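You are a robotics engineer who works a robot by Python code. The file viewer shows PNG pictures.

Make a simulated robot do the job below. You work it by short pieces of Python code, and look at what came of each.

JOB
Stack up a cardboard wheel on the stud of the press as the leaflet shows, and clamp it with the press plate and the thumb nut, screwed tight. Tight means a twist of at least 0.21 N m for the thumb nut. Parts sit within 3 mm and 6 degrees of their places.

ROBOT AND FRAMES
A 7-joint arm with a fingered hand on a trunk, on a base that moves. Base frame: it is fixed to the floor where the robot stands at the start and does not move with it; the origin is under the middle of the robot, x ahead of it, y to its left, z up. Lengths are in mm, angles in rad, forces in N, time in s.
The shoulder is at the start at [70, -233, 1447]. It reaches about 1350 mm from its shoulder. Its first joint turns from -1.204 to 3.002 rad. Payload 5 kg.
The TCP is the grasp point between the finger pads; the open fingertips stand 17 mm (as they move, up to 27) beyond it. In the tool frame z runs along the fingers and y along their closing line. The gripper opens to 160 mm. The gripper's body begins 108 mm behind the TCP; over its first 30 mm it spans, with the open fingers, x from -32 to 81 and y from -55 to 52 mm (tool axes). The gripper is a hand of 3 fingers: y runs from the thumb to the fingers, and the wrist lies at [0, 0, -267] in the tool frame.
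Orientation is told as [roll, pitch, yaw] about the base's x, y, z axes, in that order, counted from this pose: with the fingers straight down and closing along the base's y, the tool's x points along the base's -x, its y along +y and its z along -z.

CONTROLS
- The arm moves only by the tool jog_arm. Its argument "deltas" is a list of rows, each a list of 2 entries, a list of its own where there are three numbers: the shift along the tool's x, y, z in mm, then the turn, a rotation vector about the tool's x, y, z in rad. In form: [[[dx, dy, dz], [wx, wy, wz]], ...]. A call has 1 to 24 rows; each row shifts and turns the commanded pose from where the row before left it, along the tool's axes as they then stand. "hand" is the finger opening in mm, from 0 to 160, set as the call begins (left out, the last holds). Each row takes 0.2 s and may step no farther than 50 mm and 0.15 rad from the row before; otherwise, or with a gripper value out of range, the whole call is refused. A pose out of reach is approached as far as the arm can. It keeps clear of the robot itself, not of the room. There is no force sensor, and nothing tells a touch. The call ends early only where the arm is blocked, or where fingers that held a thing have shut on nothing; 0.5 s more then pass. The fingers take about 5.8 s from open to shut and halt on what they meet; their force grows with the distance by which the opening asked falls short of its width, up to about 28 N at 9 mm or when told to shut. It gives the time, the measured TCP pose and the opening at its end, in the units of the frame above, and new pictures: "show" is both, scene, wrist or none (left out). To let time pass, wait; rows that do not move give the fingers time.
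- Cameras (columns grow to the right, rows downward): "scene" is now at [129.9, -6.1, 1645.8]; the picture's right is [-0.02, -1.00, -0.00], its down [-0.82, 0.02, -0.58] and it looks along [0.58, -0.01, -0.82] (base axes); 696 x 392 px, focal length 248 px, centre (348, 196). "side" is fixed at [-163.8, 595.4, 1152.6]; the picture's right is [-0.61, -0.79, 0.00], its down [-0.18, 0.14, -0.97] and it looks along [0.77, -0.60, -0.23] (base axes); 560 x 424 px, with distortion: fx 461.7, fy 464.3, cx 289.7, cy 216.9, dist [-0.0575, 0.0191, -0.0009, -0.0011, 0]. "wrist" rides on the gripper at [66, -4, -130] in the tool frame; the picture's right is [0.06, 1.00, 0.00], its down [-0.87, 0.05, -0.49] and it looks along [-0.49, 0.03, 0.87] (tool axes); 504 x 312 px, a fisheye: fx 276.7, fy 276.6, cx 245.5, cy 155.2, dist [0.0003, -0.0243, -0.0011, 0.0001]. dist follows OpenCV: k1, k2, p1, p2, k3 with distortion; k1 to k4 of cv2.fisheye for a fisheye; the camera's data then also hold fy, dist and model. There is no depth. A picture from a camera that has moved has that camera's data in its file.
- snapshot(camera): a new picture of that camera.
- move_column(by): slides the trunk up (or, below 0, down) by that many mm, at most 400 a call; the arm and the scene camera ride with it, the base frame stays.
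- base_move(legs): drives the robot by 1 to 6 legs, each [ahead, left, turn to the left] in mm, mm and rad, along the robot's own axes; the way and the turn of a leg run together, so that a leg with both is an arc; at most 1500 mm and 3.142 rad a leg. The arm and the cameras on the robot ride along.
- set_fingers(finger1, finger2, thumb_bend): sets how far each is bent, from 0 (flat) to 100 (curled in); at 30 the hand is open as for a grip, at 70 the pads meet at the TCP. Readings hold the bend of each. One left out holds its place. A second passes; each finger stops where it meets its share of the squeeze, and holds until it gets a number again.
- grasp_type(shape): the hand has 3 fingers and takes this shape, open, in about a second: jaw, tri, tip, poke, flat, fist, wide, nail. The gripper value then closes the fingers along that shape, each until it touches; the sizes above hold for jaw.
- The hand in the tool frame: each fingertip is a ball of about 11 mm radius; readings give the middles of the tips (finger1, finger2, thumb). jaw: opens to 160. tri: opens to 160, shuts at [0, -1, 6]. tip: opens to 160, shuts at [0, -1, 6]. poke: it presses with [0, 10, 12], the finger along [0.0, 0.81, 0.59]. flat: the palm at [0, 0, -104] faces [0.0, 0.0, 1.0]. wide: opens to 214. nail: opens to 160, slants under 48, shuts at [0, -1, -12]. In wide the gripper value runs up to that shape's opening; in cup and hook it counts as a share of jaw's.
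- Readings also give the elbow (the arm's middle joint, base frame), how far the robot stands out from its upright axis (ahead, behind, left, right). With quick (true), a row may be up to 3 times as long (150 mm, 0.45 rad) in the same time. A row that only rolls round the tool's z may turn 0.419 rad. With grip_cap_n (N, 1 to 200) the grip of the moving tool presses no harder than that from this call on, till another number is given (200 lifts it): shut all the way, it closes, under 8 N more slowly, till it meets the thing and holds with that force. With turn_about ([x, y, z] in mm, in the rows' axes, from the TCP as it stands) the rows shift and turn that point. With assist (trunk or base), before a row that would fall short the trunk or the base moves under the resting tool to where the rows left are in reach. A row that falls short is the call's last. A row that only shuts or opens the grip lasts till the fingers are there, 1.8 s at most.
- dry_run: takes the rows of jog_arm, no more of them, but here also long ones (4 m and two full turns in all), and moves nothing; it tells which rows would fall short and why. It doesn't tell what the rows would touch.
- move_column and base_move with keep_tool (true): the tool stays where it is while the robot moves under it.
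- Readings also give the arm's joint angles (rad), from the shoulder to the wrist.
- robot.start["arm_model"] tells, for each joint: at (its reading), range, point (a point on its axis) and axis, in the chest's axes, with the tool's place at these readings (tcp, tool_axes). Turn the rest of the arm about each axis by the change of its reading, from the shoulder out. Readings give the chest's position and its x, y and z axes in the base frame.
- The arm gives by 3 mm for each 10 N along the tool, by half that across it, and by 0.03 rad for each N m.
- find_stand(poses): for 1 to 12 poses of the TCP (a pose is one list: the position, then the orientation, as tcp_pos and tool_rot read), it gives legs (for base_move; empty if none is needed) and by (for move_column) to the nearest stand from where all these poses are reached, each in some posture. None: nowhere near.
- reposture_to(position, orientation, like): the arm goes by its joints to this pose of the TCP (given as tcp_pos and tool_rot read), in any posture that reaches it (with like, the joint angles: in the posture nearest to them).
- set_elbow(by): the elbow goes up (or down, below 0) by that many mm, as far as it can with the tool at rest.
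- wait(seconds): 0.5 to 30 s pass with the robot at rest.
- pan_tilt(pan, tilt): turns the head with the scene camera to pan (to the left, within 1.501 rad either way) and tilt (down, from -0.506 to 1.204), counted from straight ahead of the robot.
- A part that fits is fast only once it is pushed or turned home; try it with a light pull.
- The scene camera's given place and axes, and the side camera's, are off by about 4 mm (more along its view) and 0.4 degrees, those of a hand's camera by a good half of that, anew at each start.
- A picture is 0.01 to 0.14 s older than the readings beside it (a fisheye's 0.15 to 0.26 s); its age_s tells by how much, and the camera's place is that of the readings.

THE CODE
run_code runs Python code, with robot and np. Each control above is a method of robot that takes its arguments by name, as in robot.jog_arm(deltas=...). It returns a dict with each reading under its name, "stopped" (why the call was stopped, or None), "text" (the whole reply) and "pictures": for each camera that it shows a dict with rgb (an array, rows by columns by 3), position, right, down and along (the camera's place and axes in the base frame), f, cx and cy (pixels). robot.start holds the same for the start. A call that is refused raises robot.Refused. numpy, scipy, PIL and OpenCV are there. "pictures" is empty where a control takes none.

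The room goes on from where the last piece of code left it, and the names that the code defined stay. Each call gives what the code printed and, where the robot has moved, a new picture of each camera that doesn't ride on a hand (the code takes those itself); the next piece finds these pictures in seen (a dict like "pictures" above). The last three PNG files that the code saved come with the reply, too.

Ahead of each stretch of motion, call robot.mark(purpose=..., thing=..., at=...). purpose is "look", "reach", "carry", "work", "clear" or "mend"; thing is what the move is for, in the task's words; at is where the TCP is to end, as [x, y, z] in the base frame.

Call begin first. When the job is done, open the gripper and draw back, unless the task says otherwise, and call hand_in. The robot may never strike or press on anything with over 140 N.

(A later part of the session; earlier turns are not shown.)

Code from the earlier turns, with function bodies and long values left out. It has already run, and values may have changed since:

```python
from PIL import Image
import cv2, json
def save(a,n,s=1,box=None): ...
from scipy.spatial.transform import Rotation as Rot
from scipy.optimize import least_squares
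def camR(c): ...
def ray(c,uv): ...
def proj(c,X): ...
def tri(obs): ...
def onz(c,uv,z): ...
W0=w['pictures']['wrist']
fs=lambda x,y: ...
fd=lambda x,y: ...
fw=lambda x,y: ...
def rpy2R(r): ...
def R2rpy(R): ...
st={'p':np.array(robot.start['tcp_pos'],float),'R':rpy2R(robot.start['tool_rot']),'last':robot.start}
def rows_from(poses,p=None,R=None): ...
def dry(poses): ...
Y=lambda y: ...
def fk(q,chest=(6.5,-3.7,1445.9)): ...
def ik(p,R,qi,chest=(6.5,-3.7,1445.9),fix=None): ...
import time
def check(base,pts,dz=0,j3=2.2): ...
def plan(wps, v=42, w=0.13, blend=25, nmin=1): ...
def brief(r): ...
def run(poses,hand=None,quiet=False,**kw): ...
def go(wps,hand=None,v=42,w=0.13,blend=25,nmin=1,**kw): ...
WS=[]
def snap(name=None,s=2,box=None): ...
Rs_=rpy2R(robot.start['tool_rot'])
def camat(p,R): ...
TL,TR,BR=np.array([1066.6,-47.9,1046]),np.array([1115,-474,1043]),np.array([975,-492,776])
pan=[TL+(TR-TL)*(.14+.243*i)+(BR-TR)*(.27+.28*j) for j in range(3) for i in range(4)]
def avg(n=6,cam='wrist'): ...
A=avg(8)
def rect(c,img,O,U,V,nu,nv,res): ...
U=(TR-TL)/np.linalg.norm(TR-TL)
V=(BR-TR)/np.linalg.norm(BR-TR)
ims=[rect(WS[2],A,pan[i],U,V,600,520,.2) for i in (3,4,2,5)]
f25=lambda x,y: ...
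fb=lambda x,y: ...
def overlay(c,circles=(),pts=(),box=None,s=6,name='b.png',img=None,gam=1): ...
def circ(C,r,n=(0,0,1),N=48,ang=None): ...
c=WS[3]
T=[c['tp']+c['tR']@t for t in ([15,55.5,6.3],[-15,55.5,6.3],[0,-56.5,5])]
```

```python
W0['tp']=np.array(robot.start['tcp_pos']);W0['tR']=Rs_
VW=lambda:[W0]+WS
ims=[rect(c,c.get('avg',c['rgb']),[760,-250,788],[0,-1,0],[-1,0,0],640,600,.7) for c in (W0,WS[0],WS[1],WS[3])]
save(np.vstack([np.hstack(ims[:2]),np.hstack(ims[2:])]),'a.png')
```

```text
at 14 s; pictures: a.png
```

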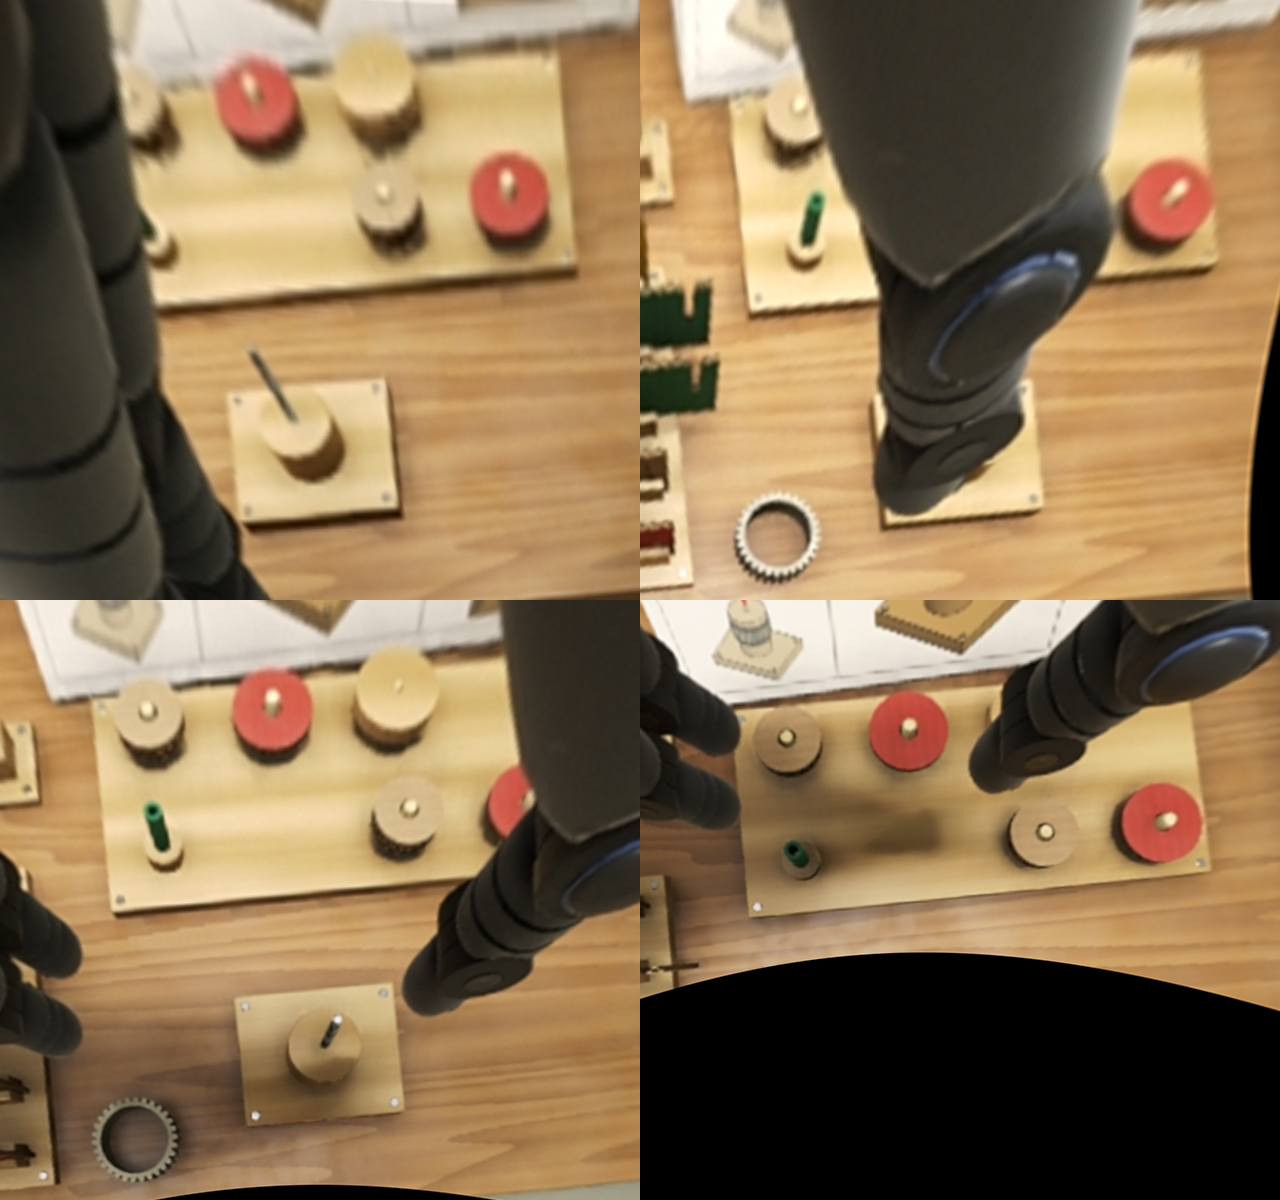

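```python
def IMG(c): return np.asarray(c.get('avg',c['rgb']),np.float32)
def screw(c,X,R=6.5,show=None):
    # centroid of the grey screw head in a top-down patch
    X=np.array(X,float)
    for it in range(4):
        n=int(2*R/.25);a=rect(c,IMG(c),X,[1,0,0],[0,1,0],n,n,.25)
        g=(np.arange(n)-n/2+.5)*.25;u,v=np.meshgrid(g,g);rr=np.hypot(u,v)
        bg=np.median(a[(rr>4)&(rr<5.2)],axis=0)
        s=(bg[0]+bg[1])/2-bg[2]-((a[...,0]+a[...,1])/2-a[...,2])
        s=s*(rr<4.6)*(a.sum(2)>.55*bg.sum());m=s.max();wg=np.clip(s-.35*m,0,.45*m)
        X=X+[(wg*u).sum()/wg.sum(),(wg*v).sum()/wg.sum(),0]
    if show is not None: show.append(cv2.resize(a,(104,104)))
    return proj(c,X)
tw=lambda x,y:np.array([760-((y%600)-300)*.7,-250-((x%640)-320)*.7,788])
raw={-1:dict(pBL=(237,401),pBR=(376,388),pFR=(386,497),pFL=(249,511),tFR=(567,259),tBR=(549,63),stud=(252,350),cR=(383,191),rR=(507,180),rL=(248,83)),
0:dict(tFL=(757,298),tBL=(737,104),tFR=(1207,257),pFR=(1033,498),ring=(778,533),tube=(816,197),rR=(1182,186),cL=(800,103)),
1:dict(pBL=(245,1007),pBR=(384,993),pFR=(394,1102),pFL=(255,1115),tFL=(120,900),tBL=(101,708),stud=(337,1020),ring=(135,1140),tube=(152,808),cL=(148,709),rL=(272,698),cR=(410,806)),
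3:dict(tFL=(757,906),tFR=(1200,863),tube=(794,851),cL=(786,737),rL=(909,727),cR=(1046,831),rR=(1169,820))}
CAM=lambda i:W0 if i<0 else WS[i]
OBS=[];sh=[]
for i,d in raw.items():
    for n,p in d.items():
        if n[0] in'pt' and n!='tube': OBS.append((i,n,screw(CAM(i),tw(*p),show=sh),.25))
        else: OBS.append((i,n,proj(CAM(i),tw(*p)),.5))
save(np.hstack(sh),'a.png')
def adj(c,m,e=np.zeros(6)):
    # m: mount correction (camera axes), e: error of this reading (base axes, about the camera)
    M=camR(c);d=dict(c);d['position']=c['position']+M@m[:3]+e[:3]
    M=Rot.from_rotvec(e[3:]).as_matrix()@M@Rot.from_rotvec(m[3:]).as_matrix()
    d.update(right=M[:,0],down=M[:,1],along=M[:,2]);return d
def BA(sp=.8,sr=.003,verbose=True):
    vs=sorted({o[0] for o in OBS});ns=sorted({o[1] for o in OBS})
    ns=[n for n in ns if sum(o[1]==n for o in OBS)>1]
    X0=np.array([tri([(CAM(o[0]),o[2]) for o in OBS if o[1]==n])[0] for n in ns])
    by={v:[o for o in OBS if o[0]==v and o[1] in ns] for v in vs}
    def un(x): return x[:6],x[6:6+6*len(vs)].reshape(-1,6),x[6+6*len(vs):].reshape(-1,3)
    def f(x,rep=False):
        m,E,X=un(x);r=[(m[:3]-M0[:3])/MS,m[3:]/.005]
        for v,e in zip(vs,E):
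            k=3 if v<=0 else 1
            r+=[e[:3]/sp/k,e[3:]/sr]
            d=proj(adj(CAM(v),m,e),X[[ns.index(o[1]) for o in by[v]]])-np.array([o[2] for o in by[v]])
            r.append((d/np.array([o[3] for o in by[v]])[:,None]).ravel())
            if rep: print(v,e[:3],e[3:]*1000,'rms',np.sqrt((d**2).mean()).round(2))
        for g in ('p','t'):
            z=X[[i for i,n in enumerate(ns) if n[0]==g and n[1] in 'FB'],2];r.append((z-z.mean())/.05)
        return np.concatenate(r)
    s=least_squares(f,np.r_[M0,np.zeros(6*len(vs)),X0.ravel()],x_scale='jac',loss='soft_l1',f_scale=2)
    m,E,X=un(s.x)
    if verbose: f(s.x,True);print('mount',m[:3],m[3:]*1000);print({n:x.round(2).tolist() for n,x in zip(ns,X)})
    return m,dict(zip(vs,E)),dict(zip(ns,X))
M0=np.array([-2.7,-2,0,0,0,0.]);MS=.7
MM,EE,XX=BA()
print(np.linalg.norm(XX['pFL']-XX['pFR']),np.linalg.norm(XX['pFL']-XX['pBL']),np.linalg.norm(XX['tFL']-XX['tFR']),np.linalg.norm(XX['tFL']-XX['tBL']))
```

```text
-1 [0.68 0.22 0.48] [-1.4  -1.62  3.18] rms 0.35
0 [ 0.2  -1.24 -0.8 ] [-1.    6.06  0.51] rms 0.69
1 [-0.58  0.58 -1.13] [2.28 0.57 1.44] rms 0.2
3 [ 0.47 -0.45  1.2 ] [-1.85 -3.   -5.39] rms 0.26
mount [-2.7  -2.02 -0.01] [ 2.18 -1.12 -2.98]
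{'cL': [862.43, -137.43, 807.37], 'cR': [801.07, -304.97, 808.27], 'pBL': [679.5, -199.89, 792.82], 'pBR': [689.01, -294.25, 792.82], 'pFL': [605.02, -207.19, 792.82], 'pFR': [614.75, -301.53, 792.82], 'rL': [867.37, -216.76, 809.8], 'rR': [808.4, -385.35, 808.04], 'ring': [588.3, -125.96, 795.7], 'stud': [647.31, -249.97, 851.59], 'tBL': [890.27, -98.94, 788.1], 'tFL': [754.45, -112.8, 788.1], 'tFR': [784.28, -424.2, 788.1], 'tube': [785.28, -144.98, 821.76]}
94.83989546714352 74.8355363248585 312.82320636699046 136.52087541976533
at 14 s; pictures: a.png
```

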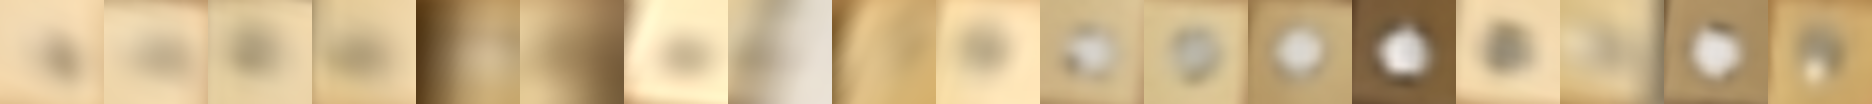

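```python
OBS=[(i,n,(proj(CAM(i),tw(*raw[i][n])) if (i<=0 or n=='tBL') else uv),(.5 if i<=0 or n=='tBL' else s)) for i,n,uv,s in OBS]
MM,EE,XX=BA()
r=go([([XX['tube'][0]+7.5,XX['tube'][1],850],Y(0))],hand=32,nmin=9)
c=snap('a.png',2.5);c['avg']=avg(4)
ca=adj(c,MM)
T=[c['tp']+c['tR']@t for t in c['tips']]
overlay(ca,[circ(t,11,t-ca['position']) for t in T]+[circ(XX['tube'],5.5,N=20)],T+[XX['tFL']],(170,40,350,210),6,gam=.6);
```

```text
-1 [1.04 0.47 0.01] [-0.29 -0.02  1.71] rms 0.2
0 [-0.88 -1.64 -1.66] [0.09 1.88 0.16] rms 0.21
1 [-0.59  0.56 -0.71] [1.81 3.05 1.82] rms 0.12
3 [ 0.57 -0.42  0.95] [-2.8  -2.88 -3.87] rms 0.17
mount [-2.68 -2.02 -0.01] [ 6.05 -0.68 -1.36]
{'cL': [861.83, -137.39, 805.84], 'cR': [800.8, -305.71, 805.79], 'pBL': [678.23, -199.84, 791.89], 'pBR': [687.58, -294.37, 791.89], 'pFL': [603.56, -207.15, 791.89], 'pFR': [613.12, -301.93, 791.89], 'rL': [868.15, -216.96, 806.37], 'rR': [808.01, -386.48, 805.8], 'ring': [586.69, -125.91, 796.04], 'stud': [646.58, -250.24, 849.97], 'tBL': [886.04, -99.07, 786.74], 'tFL': [753.68, -112.33, 786.74], 'tFR': [783.8, -425.16, 786.73], 'tube': [784.69, -144.86, 820.25]}
t 16.2 tcp [790.6, -143.3, 851.8] [-0.003, -0.001, -0.001] open 31.9 tips [[15.2, 25.7, 6.3], [-14.6, 25.4, 6.3], [0.2, -28.5, 4.5]] stop None | cmd [ 792.19 -144.86  850.  ] [0.0, 0.0, 0.0] q [1.646, 0.024, 2.192, 1.646, 0.935, 0.024, 1.74]
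wrist pic 4 [ 724.7 -145.7  982.7]
at 16 s; pictures: scene, side, a.png, b.png
```

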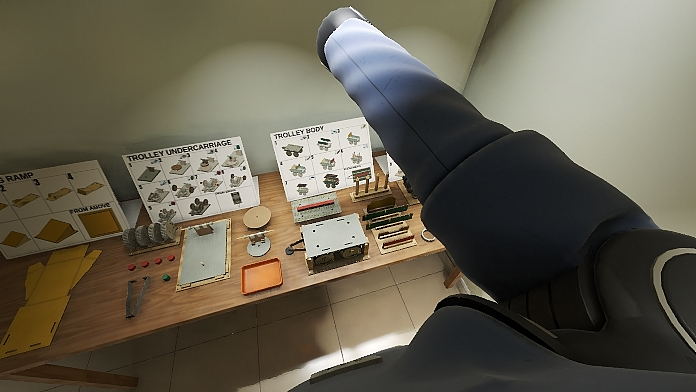

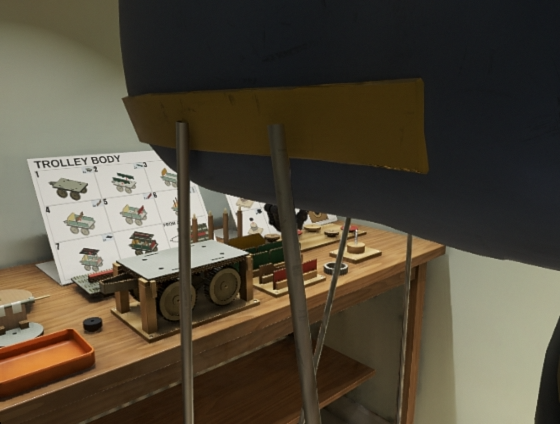

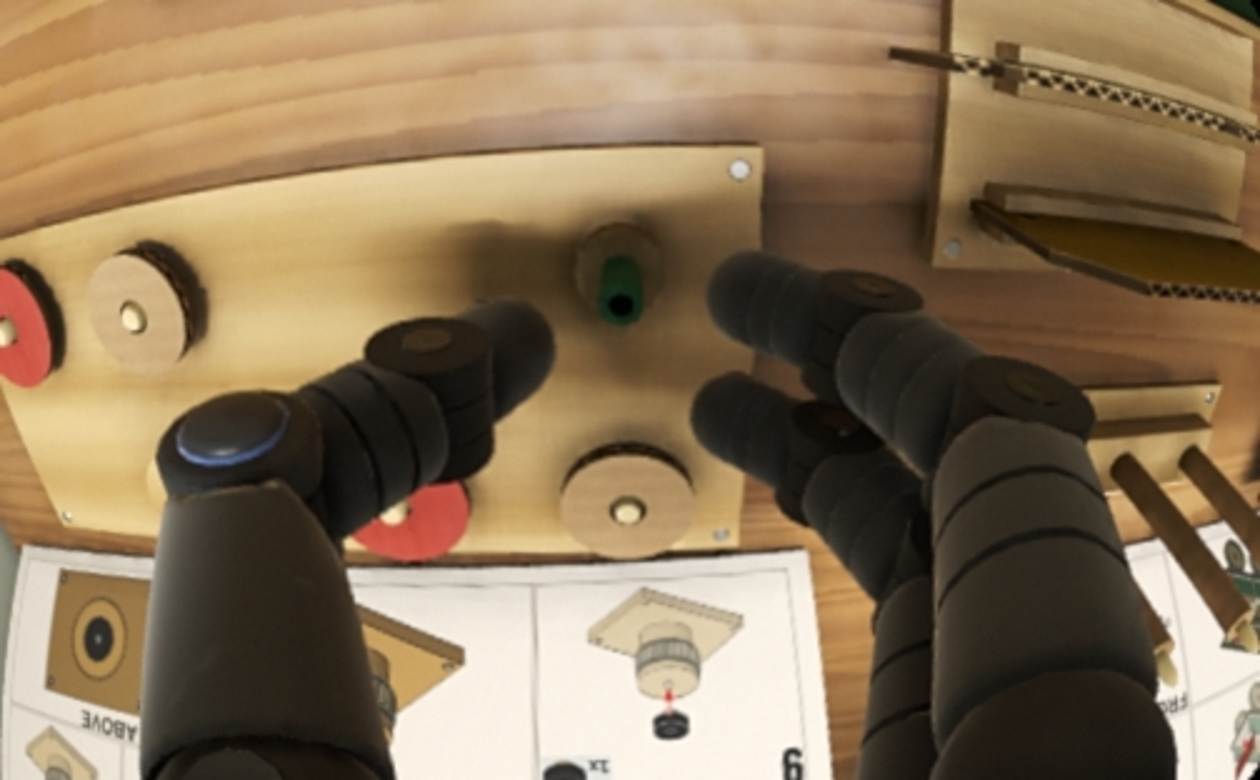

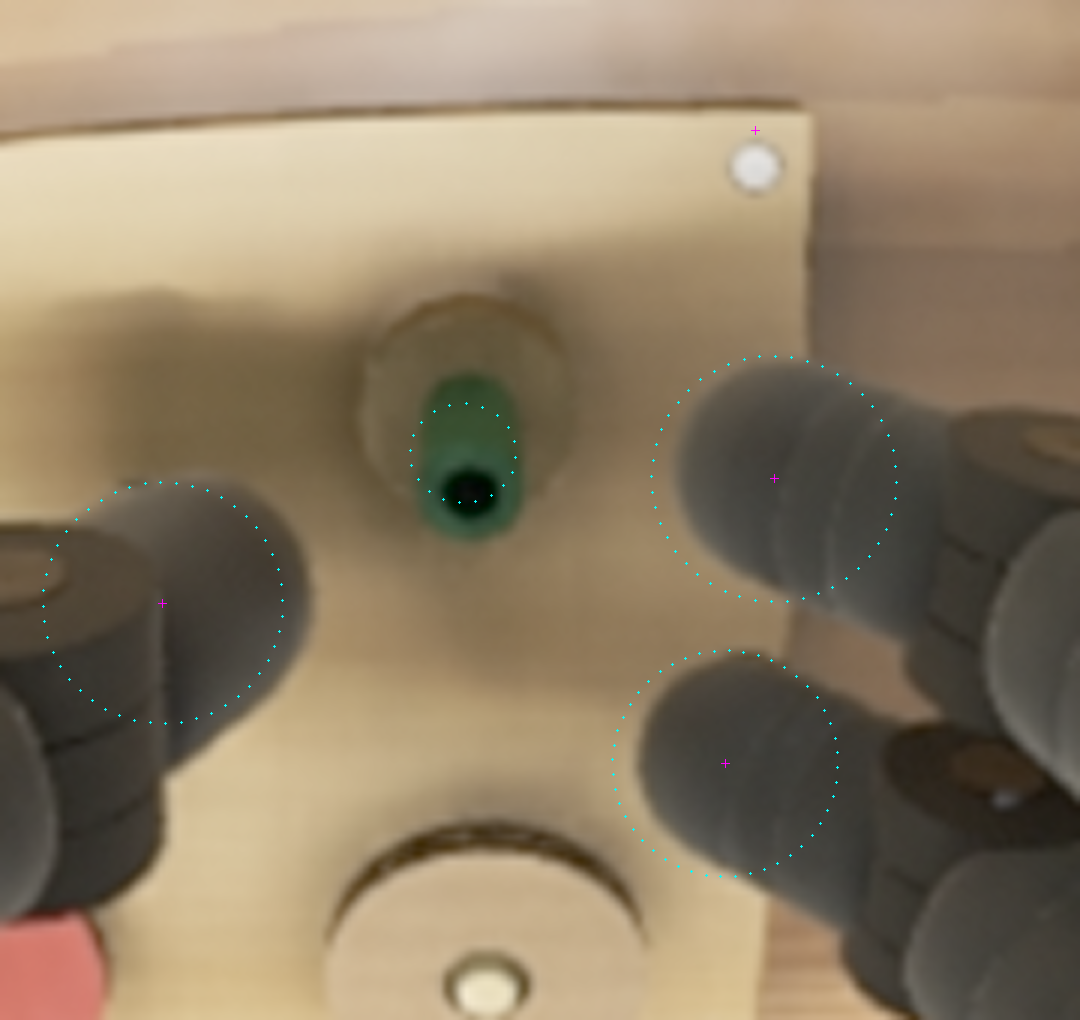

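```python
from scipy.ndimage import map_coordinates,gaussian_filter1d
def samp(c,X,img=None):
    img=IMG(c) if img is None else img
    sh=X.shape[:-1];uv=proj(c,X.reshape(-1,3))
    o=np.stack([map_coordinates(img[...,k],[uv[:,1],uv[:,0]],order=3,mode='nearest') for k in range(3)],-1)
    ok=(uv[:,0]>1)&(uv[:,0]<img.shape[1]-2)&(uv[:,1]>1)&(uv[:,1]<img.shape[0]-2)
    return o.reshape(sh+(3,)),ok.reshape(sh)
def edges(c,C,r,fun=None,sign=0,sw=2.5,ang=None,n=(0,0,1),thr=4,dark=0):
    # sub-pixel edge points near a circle; fun maps rgb to one channel; sign: outward slope
    ang=np.linspace(0,2*np.pi,120,endpoint=False) if ang is None else np.asarray(ang)
    ds=np.arange(-sw-.5,sw+.51,.1)
    X=np.stack([circ(C,r+d,n,ang=ang) for d in ds],1);v,ok=samp(c,X)
    if fun is None: g=np.linalg.norm(gaussian_filter1d(v,2,axis=1,order=1),axis=2)*10
    else:
        g=gaussian_filter1d(fun(v),2,axis=1,order=1)*10;g=np.abs(g) if sign==0 else g*sign
    out=[]
    for i in range(len(ang)):
        j=5+np.argmax(g[i,5:-5])
        if not ok[i].all() or g[i,j]<thr or j in(5,len(ds)-6) or v[i].max(1).min()<dark: continue
        t=.5*(g[i,j-1]-g[i,j+1])/(g[i,j-1]-2*g[i,j]+g[i,j+1]-1e-9)
        out.append(X[i,j]+t*(X[i,j+1]-X[i,j]))
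    return proj(c,np.array(out)) if out else np.zeros((0,2))
def fitc(c,uv,z,C0,r0,fixr=False):
    Pp=onz(c,uv,z)[:,:2]
    f=lambda x:np.linalg.norm(Pp-x[:2],axis=1)-(r0 if fixr else x[2])
    s=least_squares(f,[C0[0],C0[1],r0],loss='soft_l1',f_scale=.3);s=least_squares(f,s.x,loss='cauchy',f_scale=.15)
    return np.r_[s.x[:2],z],s.x[2],int((abs(s.fun)<.3).sum()),float(np.median(abs(s.fun)))
def findc(c,C,r,fun=None,sign=0,sw=3,fixr=False,**k):
    C=np.array(C,float)
    for w_ in (sw,1.5,1.):
        uv=edges(c,C,r,fun,sign,min(w_,sw),**k);C,r,n,e=fitc(c,uv,C[2],C,r,fixr)
    return C,r,n,e,uv
redf=lambda v:v[...,0]-v[...,1]
lum=lambda v:v.mean(-1)
c=WS[4];sh=[]
for n,p in dict(tFL=(740,169),tBL=(721,534),tBR=(68,517)).items(): OBS.append((4,n,screw(c,onz(c,f25(*p),787),show=sh),.2))
for n,p in dict(cL=(628,512),cR=(131,317)).items(): OBS.append((4,n,np.array(f25(*p)),.5))
OBS.append((4,'tube',np.array([170+470/6-.5,40+492/6-.5]),.2))
for n,d in dict(s1={3:(996,185),4:(952,248)},s2={3:(1204,325),4:(1210,397)}).items():
    for i,p in d.items(): OBS.append((i,n,np.array(f25(*p)),.4))
MM,EE,XX=BA()
CA=lambda i:adj(CAM(i),MM,EE.get(i,np.zeros(6)))
for i in (-1,1,3,4):
    C,r_,n,e,uv=findc(CA(i),[868,-217,799],25,redf,-1,dark=70);print(i,'redL',C,r_,n,e)
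for i in (-1,0,3,4):
    C,r_,n,e,uv=findc(CA(i),[808,-386.5,799],25,redf,-1,dark=40);print(i,'redR',C,r_,n,e)
for nm,a,b in [('n1',(767,596),(671,725)),('c1',(580,545),(464,661)),('c2',(644,480),(534,571))]: print(nm,tri([(CA(3),f25(*a)),(CA(4),f25(*b))]))
ims=[rect(CA(i),IMG(CAM(i)),(TL+BR)/2+V*70-[12,0,0],U,V,640,300,.75) for i in (1,2,3,4)]
save(np.vstack([np.hstack(ims[:2]),np.hstack(ims[2:])]),'a.png')
```

```text
-1 [ 0.45 -0.04 -0.16] [-0.62  0.15  1.16] rms 0.17
0 [-1.02 -0.92 -1.38] [0.13 1.65 0.55] rms 0.24
1 [-0.07  0.71 -0.72] [1.9  1.21 1.03] rms 0.17
3 [ 1.29 -0.68  1.42] [-1.1  -8.92 -3.61] rms 0.29
4 [-1.05  0.08 -0.24] [-1.28  3.46  0.53] rms 0.16
mount [-2.68 -2.01 -0.  ] [ 2.59 -1.2  -1.1 ]
{'cL': [866.17, -136.66, 805.28], 'cR': [803.63, -306.28, 805.74], 'pBL': [680.66, -199.78, 791.21], 'pBR': [689.96, -294.79, 791.21], 'pFL': [605.56, -207.04, 791.2], 'pFR': [615.05, -302.16, 791.21], 'rL': [872.17, -217.14, 806.17], 'rR': [811.23, -387.37, 805.51], 'ring': [588.77, -125.36, 794.89], 's1': [771.24, -43.23, 792.78], 's2': [815.09, 115.29, 791.19], 'stud': [648.41, -250.36, 849.62], 'tBL': [891.42, -99.16, 785.92], 'tBR': [922.75, -412.85, 785.92], 'tFL': [757.05, -111.8, 785.92], 'tFR': [787.13, -426.37, 785.92], 'tube': [788.09, -144.03, 819.52]}
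-1 redL [ 874.22 -218.06  799.  ] 26.607255637572006 47 0.3543865739560026
1 redL [ 873.6  -217.81  799.  ] 26.70232312365962 66 0.21704394263743332
3 redL [ 873.95 -217.59  799.  ] 26.400771641101365 118 0.1085675480977013
4 redL [ 875.3 -217.9  799. ] 27.043320896415484 36 0.16703079198805781
-1 redR [ 812.24 -387.6   799.  ] 26.80569729736065 46 0.3827116851385739
0 redR [ 810.92 -388.11  799.  ] 27.016609234862 66 0.19800750926678035
3 redR [ 811.56 -387.74  799.  ] 26.71361427565065 97 0.12541611407615427
4 redR [ 812.54 -388.8   799.  ] 26.757733920797293 58 0.07712776601151816
n1 (array([ 938.98, -116.25,  839.41]), [array([0.7, 0.5]), array([-0.8, -0.6])])
c1 (array([ 931.75, -194.05,  820.22]), [array([0.7, 0.7]), array([-0.8, -0.8])])
c2 (array([ 924.17, -169.09,  779.09]), [array([-1.2, -1.5]), array([1.3, 1.7])])
at 16 s; pictures: a.png
```

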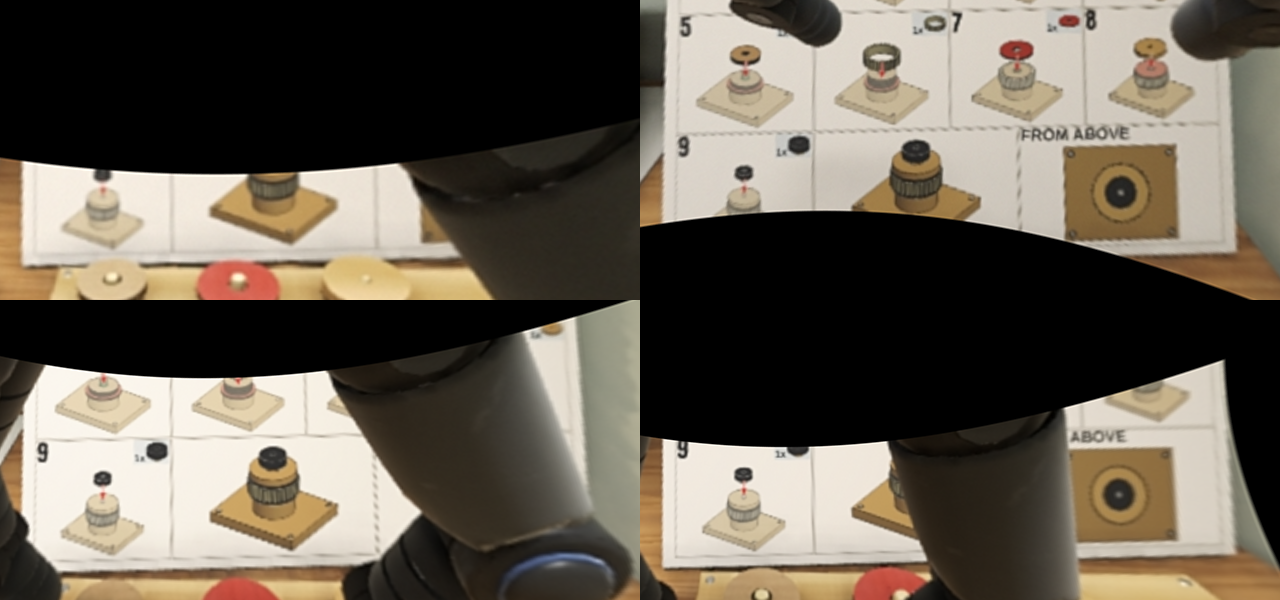

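```python
CRn=camR(dict(right=[0.063,0.998,-0.001],down=[-0.8694,0.0542,-0.4911],along=[-0.490,0.0318,0.8711]));CTn=np.array([65.7,-3.6,-130.3])
def toolcam(c,m):
    d={k:c[k] for k in('f','fy','cx','cy','dist','model','rgb')}
    if 'avg' in c:d['avg']=c['avg']
    d.update(position=CTn,right=CRn[:,0],down=CRn[:,1],along=CRn[:,2]);return adj(d,m)
def tipfit(c,m,t,k):
    tc=toolcam(c,m);t=np.array(t,float);r=9.7 if k<2 else 10.8
    ang=np.radians(np.arange(10,171,4)) if k==2 else np.radians(np.arange(200,361,4))
    if k==2: ang=np.radians(np.arange(0,140,4))
    for sw in (4,2,1.2):
        n=t-tc['position'];D=np.linalg.norm(n)
        uv=edges(tc,t,r,lum,1,sw,ang,n);d=ray(tc,uv)
        f=lambda x:np.linalg.norm(np.cross(d,np.r_[x[:2],t[2]]-tc['position']),axis=1)-x[2]
        s=least_squares(f,[t[0],t[1],r],loss='soft_l1',f_scale=.2);t=np.r_[s.x[:2],t[2]];r=s.x[2]
    return t,r,np.median(abs(s.fun))
W0['tips']=np.array(robot.start['fingertips'])
for i in (-1,0,1,2,3,4):
    c=CAM(i);print(i,c['tips'].tolist())
    for k in range(3):
        t=c['tips'][k].copy();t[2]=6.4 if k<2 else 4.8;t[1]+=1.5*(k<2)
        print('    ',*tipfit(c,MM,t,k))
```

```text
-1 [[15.4, 89.6, 7.0], [-15.5, 90.2, 7.0], [-0.1, -91.7, 4.8]]
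     [16.55 89.52  6.4 ] 9.027932348008914 0.10743744582060888
     [-15.52  91.66   6.4 ] 10.865302311620072 0.15845200272642046
     [  0.32 -90.55   4.8 ] 11.554342847843081 0.0380874150882633
0 [[15.0, 90.2, 6.6], [-15.1, 91.1, 6.2], [-0.1, -91.7, 4.8]]
     [15.45 90.79  6.4 ] 10.222833211296756 0.11849498387480928
     [-14.03  91.07   6.4 ] 10.263645406008926 0.2774707907730338
     [  0.32 -90.61   4.8 ] 11.52732762567879 0.13143256129241543
1 [[14.6, 70.4, 6.7], [-14.8, 70.3, 7.1], [-0.1, -72.6, 4.5]]
     [16.26 69.36  6.4 ] 9.520501175162082 0.08052655495050054
     [-13.53  69.77   6.4 ] 9.921983176230107 0.07717129130841194
     [  0.38 -70.61   4.8 ] 11.278732296404813 0.07294621553452707
2 [[14.6, 70.4, 6.7], [-14.8, 70.3, 7.1], [-0.1, -72.6, 4.5]]
     [16.4  69.82  6.4 ] 9.920198682954249 0.060964300658392645
     [-13.44  69.75   6.4 ] 9.807746439338944 0.05193218050973947
     [  0.45 -70.62   4.8 ] 11.208355898352526 0.08484037106672915
3 [[15.4, 55.4, 6.2], [-15.3, 55.0, 7.0], [0.2, -56.0, 5.6]]
     [16.4  54.26  6.4 ] 9.266742243930903 0.1198059096423858
     [-13.71  55.31   6.4 ] 10.1015010568681 0.10464708065346251
     [  0.33 -55.93   4.8 ] 11.559187944223357 0.08372316233934995
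4 [[15.2, 25.7, 6.3], [-14.6, 25.4, 6.3], [0.2, -28.5, 4.5]]
     [15.72 26.37  6.4 ] 9.904113272365594 0.04484858322557983
     [-14.1   26.66   6.4 ] 10.308018677402583 0.11024779920722239
     [  0.61 -25.91   4.8 ] 10.772522286521196 0.07326338274267741
at 16 s; pictures: none, as the robot has not moved
```

```python
M0=np.array([-3.2,-1.4,.3,0,0,0]);MS=.15
LO=(TL+BR)/2+V*70-[12,0,0]
lw=lambda x,y:LO+U*((x%640)-320)*.75+V*((y%300)-150)*.75
def match(i,j,X,Uu,Vv,h=16,sr=14,res=.5):
    n=int(2*h/res);m=int(2*(h+sr)/res)
    a=rect(CA(i),IMG(CAM(i)),X,Uu,Vv,n,n,res);b=rect(CA(j),IMG(CAM(j)),X,Uu,Vv,m,m,res)
    hp=lambda a:a.mean(2)-cv2.GaussianBlur(a.mean(2),(0,0),10)
    s=cv2.matchTemplate(b.mean(2),a.mean(2),cv2.TM_CCOEFF_NORMED);_,mx,_,(x,y)=cv2.minMaxLoc(s)
    if not(0<x<s.shape[1]-1 and 0<y<s.shape[0]-1): return 0,None
    dx=.5*(s[y,x-1]-s[y,x+1])/(s[y,x-1]-2*s[y,x]+s[y,x+1]);dy=.5*(s[y-1,x]-s[y+1,x])/(s[y-1,x]-2*s[y,x]+s[y+1,x])
    return mx,proj(CA(j),X+Uu*(x+dx-(m-n)/2)*res+Vv*(y+dy-(m-n)/2)*res)
LF=dict(L1=(3,(103,479),(2,4),12),L2=(3,(102,512),(1,4),16),L3=(3,(156,451),(2,),14),L4=(3,(273,460),(2,),16),L5=(3,(222,514),(1,4),12),L6=(3,(290,538),(1,),12),L7=(3,(325,510),(1,),14),L8=(2,(1121,192),(4,0),26),L9=(3,(103,392),(2,),12),L10=(3,(237,396),(2,),12),L11=(2,(1106,134),(4,),16),L12=(3,(112,544),(1,4),12))
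for n,(i,p,js,h) in LF.items():
    X=lw(*p);OBS.append((i,n,proj(CA(i),X),.2))
    for j in js:
        mx,uv=match(i,j,X,U,V,h);print(n,j,round(mx,3),end='; ')
        if mx>.85: OBS.append((j,n,uv,.2))
for nm,c0_,vs in (('RL',[873.9,-217.7,799],(1,3)),('RR',[811.6,-388,799],(0,3))):
    for i in vs:
        C,r_,n,e,uv=findc(CA(i),c0_,26.5,redf,-1);OBS.append((i,nm,proj(CA(i),C),.2))
print()
MM,EE,XX=BA(sp=.9,sr=.004)
def toolpose(ca):
    tc=toolcam(ca,MM);R=camR(ca)@camR(tc).T
    return ca['position']-R@tc['position'],R
for i in range(5):
    p,R=toolpose(CA(i));print(i,'true-cmd',p-WS[i]['cp'],1000*(R2rpy(R)-R2rpy(WS[i]['cR'])),'read-cmd',WS[i]['tp']-WS[i]['cp'],1000*(R2rpy(WS[i]['tR'])-R2rpy(WS[i]['cR'])))
ims=[]
for i in (1,3,4):
    ca=CA(i);u=proj(ca,XX['tube']-[0,0,12]).round().astype(int)
    ims.append(overlay(ca,[circ(XX['tube'],5.5,N=24),circ(XX['tube'],3.3,N=16),circ(XX['tube']-[0,0,23],5.5,N=24),circ(XX['tube']-[0,0,23],12.5)],[],(u[0]-22,u[1]-28,u[0]+22,u[1]+22),10,None,gam=.6))
save(np.hstack(ims),'a.png')
```

```text
L1 2 0.993; L1 4 0.992; L2 1 0.975; L2 4 0.982; L3 2 0.992; L4 2 0.992; L5 1 0.989; L5 4 0.993; L6 1 0.984; L7 1 0.987; L8 4 0.981; L8 0 0.923; L9 2 0.984; L10 2 0.985; L11 4 0.967; L12 1 0.954; L12 4 0.964; 
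-1 [-0.56 -0.96  0.36] [-1.82  0.37  0.56] rms 0.18
0 [-1.52 -0.39 -0.56] [-0.46  1.28  0.4 ] rms 0.21
1 [ 0.14  0.48 -0.5 ] [ 1.61 -0.19  0.8 ] rms 0.15
2 [-0.03  0.4  -0.87] [0.39 3.74 3.64] rms 0.04
3 [-0.32 -0.84  1.86] [ -1.62 -22.05  -3.91] rms 0.19
4 [ 0.45  0.06 -0.  ] [-0.79  3.62 -1.2 ] rms 0.16
mount [-3.2  -1.41  0.29] [ 1.21 -1.2  -0.16]
{'L1': [946.62, -115.84, 837.66], 'L10': [992.46, -211.01, 887.81], 'L11': [995.68, -381.85, 856.94], 'L12': [923.39, -125.95, 797.79], 'L2': [933.82, -117.08, 817.83], 'L3': [962.78, -153.03, 853.97], 'L4': [971.89, -240.72, 845.66], 'L5': [944.24, -204.61, 814.9], 'L6': [940.85, -255.14, 799.92], 'L7': [954.78, -280.0, 816.2], 'L8': [975.33, -394.9, 819.77], 'L9': [979.07, -110.79, 893.03], 'RL': [879.39, -218.94, 796.68], 'RR': [814.97, -391.33, 797.31], 'cL': [870.04, -137.07, 804.49], 'cR': [806.35, -307.88, 805.07], 'pBL': [682.95, -200.48, 790.19], 'pBR': [692.21, -296.1, 790.19], 'pFL': [607.35, -207.71, 790.19], 'pFR': [616.79, -303.37, 790.19], 'rL': [876.76, -218.27, 804.96], 'rR': [814.0, -389.6, 805.2], 'ring': [590.53, -125.61, 793.98], 's1': [774.07, -43.38, 792.82], 's2': [819.17, 117.97, 789.8], 'stud': [650.28, -251.36, 848.93], 'tBL': [895.05, -99.58, 785.24], 'tBR': [925.48, -414.97, 785.24], 'tFL': [759.81, -112.0, 785.25], 'tFR': [789.96, -428.89, 785.24], 'tube': [790.72, -144.52, 819.31]}
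0 true-cmd [-1.93  0.5  -1.56] [-0.09  1.02  0.72] read-cmd [ 0.  -0.1  0. ] [0. 0. 0.]
1 true-cmd [-1.32  1.96 -0.03] [-1.97  3.37  3.71] read-cmd [-2.4  1.2 -0.3] [-4.  2.  3.]
2 true-cmd [-1.18  1.63  0.29] [1.32 2.49 5.11] read-cmd [-1.1 -0.2  1.6] [-0. -2.  1.]
3 true-cmd [ 2.29 -0.12  4.82] [ -7.61 -26.3   -5.54] read-cmd [-0.7  1.6  1.5] [-5. -3. -1.]
4 true-cmd [-1.42  1.82  2.33] [-6.2   0.71 -2.79] read-cmd [-1.59  1.56  1.8 ] [-3. -1. -1.]
at 16 s; pictures: a.png
```

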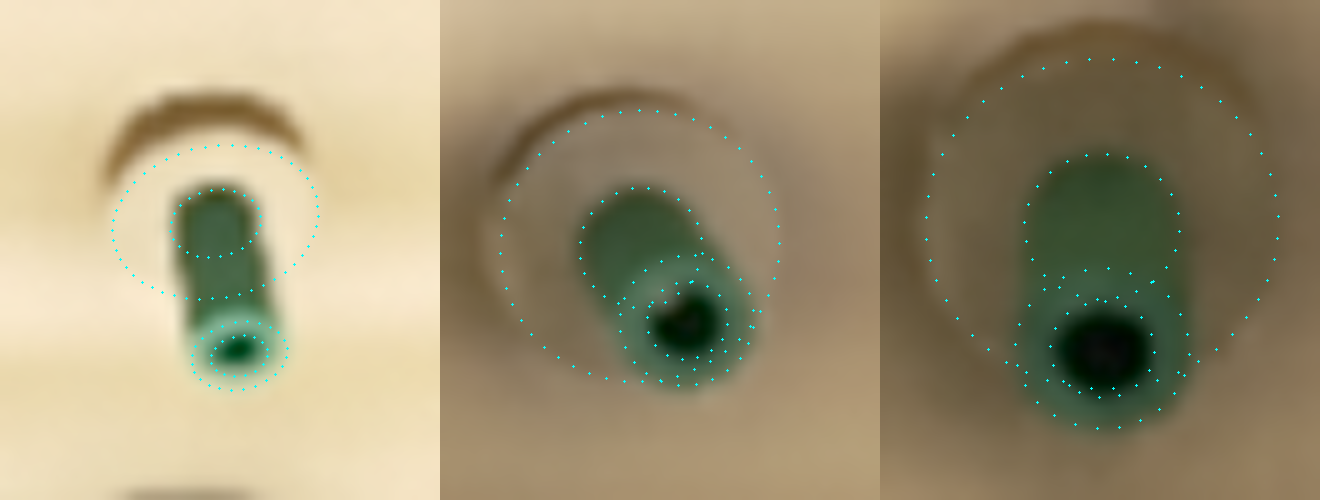

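```python
def shift(a,b,box):
    f=lambda a:np.asarray(a,np.float32)[box[1]:box[3],box[0]:box[2]].mean(2)
    wm=np.eye(2,3,dtype=np.float32)
    _,wm=cv2.findTransformECC(f(a),f(b),wm,cv2.MOTION_TRANSLATION,(3,100,1e-5),None,3);return wm[:,2]
bx=(180,225,330,310)
print(shift(WS[3]['rgb'],WS[3]['avg'],bx),shift(WS[4]['rgb'],WS[4]['avg'],bx))
r=robot.snapshot(camera='wrist');print({k:v for k,v in r.items() if k!='pictures'});c=r['pictures']['wrist']
print(shift(WS[4]['avg'],c['rgb'],bx),c['position'],c['age_s'],WS[4]['age_s'],WS[3]['age_s'])
time.sleep(1)
c=robot.snapshot(camera='wrist')['pictures']['wrist'];print(shift(WS[4]['avg'],c['rgb'],bx),c['position'],c['age_s'])
```

```text
[-0.  0.] [0. 0.]
{'stopped': None, 'text': 'taken', 'taken': ''}
[-0. -0.] [ 724.7 -145.7  982.7] 0.223 0.223 0.214
[-0. -0.] [ 724.7 -145.7  982.7] 0.223
at 16 s; pictures: none, as the robot has not moved
```

```python
import inspect
def go(wps,hand=None,v=42,w=0.13,blend=25,nmin=1,hold=2,**kw):
    pl=plan(wps,v,w,blend,nmin);return run(pl+[pl[-1]]*hold,hand,**kw)
def snap2(name=None,s=2.5,box=None,gam=1):
    c=snap();c['avg']=(avg(3)*3+c['rgb'])/4
    if name: save(255*(c['avg']/255)**gam,name,s,box)
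    return c
r=go([([799.9,-146.5,816],Y(0))],hand=20,v=14)
c=snap2('a.png',gam=.7)
```

```text
t 17.7 tcp [799.1, -144.3, 817.6] [-0.003, -0.001, -0.001] open 19.6 tips [[15.0, 19.8, 5.7], [-15.9, 20.5, 5.9], [0.2, -22.4, 5.0]] stop None | cmd [ 799.9 -146.5  816. ] [0.0, 0.0, 0.0] q [1.602, 0.042, 2.217, 1.588, 0.915, 0.014, 1.77]
wrist pic 5 [ 732.6 -147.5  947.7]
at 18 s; pictures: scene, side, a.png
```

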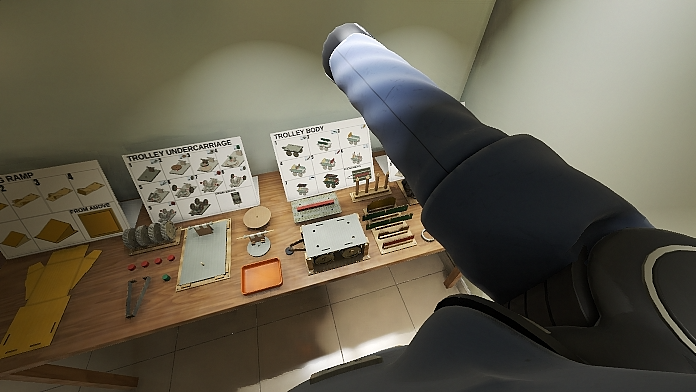

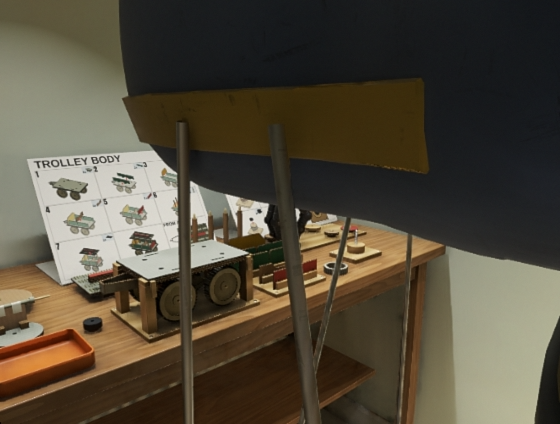

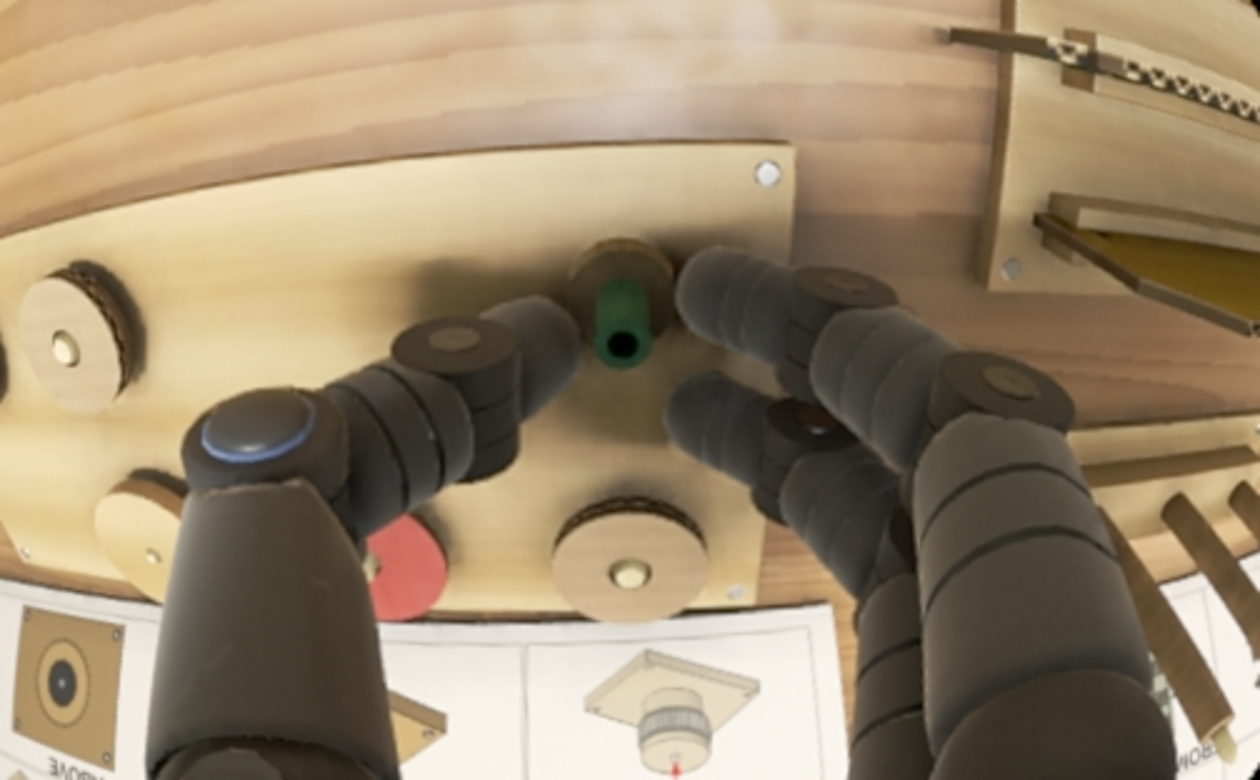

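```python
LOOSE={3:8,4:1.5,2:2}
def BA(sp=.8,sr=.0025,verbose=True):
    vs=sorted({o[0] for o in OBS});ns=sorted({o[1] for o in OBS})
    ns=[n for n in ns if sum(o[1]==n for o in OBS)>1]
    X0=np.array([XX[n] if n in XX else tri([(CA(o[0]),o[2]) for o in OBS if o[1]==n])[0] for n in ns])
    by={v:[o for o in OBS if o[0]==v and o[1] in ns] for v in vs}
    ix={v:[ns.index(o[1]) for o in by[v]] for v in vs};uv={v:np.array([o[2] for o in by[v]]) for v in vs};sg={v:np.array([o[3] for o in by[v]])[:,None] for v in vs}
    nv=len(vs);x=np.r_[MM,np.concatenate([EE.get(v,np.zeros(6)) for v in vs]),X0.ravel()];N=len(x)
    for it in range(8):
        J=[];r=[]
        def add(row,val): J.append(row);r.append(val)
        pw=np.r_[[1/MS]*3,[1/.004]*3,np.concatenate([np.r_[[1/sp/(3 if v<=0 else 1)]*3,[1/sr]*3]/LOOSE.get(v,1) for v in vs])]
        add(np.eye(N)[:len(pw)]*pw[:,None],(x[:len(pw)]-np.r_[M0,np.zeros(6*nv)])*pw);rms={}
        X=x[6+6*nv:].reshape(-1,3)
        for k,v in enumerate(vs):
            me=np.r_[x[:6],x[6+6*k:12+6*k]];g=lambda me,Xp:proj(adj(CAM(v),me[:6],me[6:]),Xp)
            p0=g(me,X[ix[v]]);d=p0-uv[v];rms[v]=np.sqrt((d**2).mean());A=np.zeros((len(d),2,N))
            for j in range(12):
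                h=np.zeros(12);h[j]=1e-5;A[:,:,j if j<6 else 6*k+j]=(g(me+h,X[ix[v]])-p0)/1e-5
            for j in range(3):
                A[np.arange(len(d)),:,6+6*nv+3*np.array(ix[v])+j]=(g(me,X[ix[v]]+np.eye(3)[j]*1e-4)-p0)/1e-4
            wt=1/sg[v]/(1+(d/sg[v]/2)**2)**.5
            add((A*wt[...,None]).reshape(-1,N),(d*wt).ravel())
        for grp in (['pBL','pBR','pFL','pFR'],['tBL','tBR','tFL','tFR'],['RL','RR'],['s1','s2']):
            for a,b in zip(grp,grp[1:]):
                row=np.zeros((1,N));row[0,8+6*nv+3*ns.index(a)]=20;row[0,8+6*nv+3*ns.index(b)]=-20;add(row,row@x)
        J=np.vstack(J);r=np.concatenate(r);x=x-np.linalg.solve(J.T@J+1e-8*np.eye(N),J.T@r)
    m,E,X=x[:6],x[6:6+6*nv].reshape(-1,6),x[6+6*nv:].reshape(-1,3)
    if verbose:
        for v,e in zip(vs,E): print(v,e[:3],e[3:]*1000,'rms',round(rms[v],2))
        print('mount',m[:3],m[3:]*1000);print({n:x.round(2).tolist() for n,x in zip(ns,X) if n[0]!='L'})
    return m,dict(zip(vs,E)),dict(zip(ns,X))
def addscrews(i,names,s=.15,R=6.5):
    sh=[]
    for n in names: OBS.append((i,n,screw(CA(i),XX[n],show=sh),s))
    return np.hstack(sh)
def addleaf(i,names=None):
    for n,(j,p,js,h) in LF.items():
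        if names and n not in names: continue
        u=proj(CA(i),XX[n])
        if not(15<u[0]<489 and 15<u[1]<297): continue
        o=[o for o in OBS if o[0]==j and o[1]==n][0];d=ray(CA(j),o[2]);X=CA(j)['position']+d*((XX[n]-CA(j)['position'])@d)
        mx,uv=match(j,i,X,U,V,h,6)
        if mx>.95: OBS.append((i,n,uv,.2));print(n,end=' ')
i=5
sh=addscrews(i,['tFL','tBL','s1']);addleaf(i)
for n,p in dict(cL=(630,575),cR=(64,349),tBR=(26,553)).items(): OBS.append((5,n,np.array(f25(*p)),.5))
grn=lambda v:v[...,1]
OBS=[o for o in OBS if not(o[1]=='tube' and o[0]==4)]
for i in (4,5):
    C,r_,n,e,uv=findc(CA(i),XX['tube'],3.2,grn,1,sw=2,thr=2);print(C,r_,n,e);OBS.append((i,'tube',proj(CA(i),C),.12))
MM,EE,XX=BA()
p,R=toolpose(CA(5));print('true',p,R2rpy(R)*1000,'tube in tool',R.T@(XX['tube']-p))
for k in range(3): print(tipfit(WS[5],MM,[[15,20,6.3],[-15,20,6.3],[0,-21,4.8]][k],k))
save(sh,'b.png')
```

```text
L8 [ 790.87 -144.43  819.31] 3.0331946001299674 120 0.06347516756507554
[ 793.4  -146.25  819.31] 3.180593591263395 117 0.04159598810048859
-1 [-0.42 -1.01  0.27] [-0.97 -0.05 -0.24] rms 0.17
0 [-0.99 -1.06 -0.21] [-0.56 -0.13  0.3 ] rms 0.21
1 [0.43 0.17 0.01] [ 0.53 -2.19 -0.46] rms 0.15
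2 [-0.02  0.08 -0.49] [0.08 1.22 0.6 ] rms 0.01
3 [-1.05 -1.96  2.3 ] [ -1.38 -28.13  -5.12] rms 0.24
4 [ 0.71 -1.1   0.87] [-0.57  0.12 -1.69] rms 0.13
5 [-0.57  0.56 -0.32] [0.93 2.12 0.28] rms 0.14
mount [-3.2 -1.4  0.3] [-0.43 -1.68  1.42]
{'RL': [879.96, -220.24, 798.9], 'RR': [815.28, -391.96, 798.9], 'cL': [871.28, -138.43, 805.81], 'cR': [806.92, -308.85, 806.31], 'pBL': [684.08, -201.27, 791.4], 'pBR': [693.08, -296.83, 791.4], 'pFL': [608.5, -208.28, 791.4], 'pFR': [617.66, -303.79, 791.4], 'rL': [877.47, -219.58, 806.87], 'rR': [814.34, -390.36, 806.64], 'ring': [591.93, -126.26, 794.87], 's1': [776.33, -42.25, 789.98], 's2': [821.63, 118.47, 789.98], 'stud': [651.08, -251.96, 850.02], 'tBL': [896.71, -100.8, 786.75], 'tBR': [926.38, -416.61, 786.75], 'tFL': [761.13, -113.2, 786.75], 'tFR': [790.29, -429.3, 786.75], 'tube': [791.78, -145.66, 821.02]}
true [ 797.98 -144.18  817.19] [-4.94 -1.81 -3.02] tube in tool [ 6.19 -1.52 -3.84]
(array([14.58, 19.69,  6.3 ]), np.float64(9.122789757414228), np.float64(0.1031310337181548))
(array([-15.63,  21.11,   6.3 ]), np.float64(10.56580095424967), np.float64(0.12779127071786434))
(array([ -0.75, -21.67,   4.8 ]), np.float64(10.681768264063468), np.float64(0.20548712461245344))
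at 18 s; pictures: b.png
```

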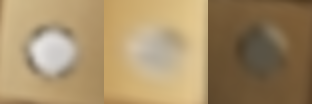

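```python
q=(st['p']+[1.3,-1.3,1.2],st['R'])
r=run([q]*5,hand=0,grip_cap_n=6)
print(r['bend'])
c=snap2('a.png',7,(180,70,320,200),gam=.6)
```

```text
t 19.2 tcp [799.6, -146.5, 820.2] [-0.005, -0.001, -0.001] open 0.5 tips [[14.4, 14.4, 7.3], [-15.2, 7.5, 4.3], [-0.5, -11.2, 4.6]] stop None | cmd [ 801.2 -147.8  817.2] [0.0, 0.0, 0.0] q [1.602, 0.045, 2.215, 1.583, 0.916, 0.017, 1.77]
[68.0, 71.0, 70.0]
wrist pic 6 [ 733.5 -149.8  949.3]
at 19 s; pictures: scene, side, a.png
```

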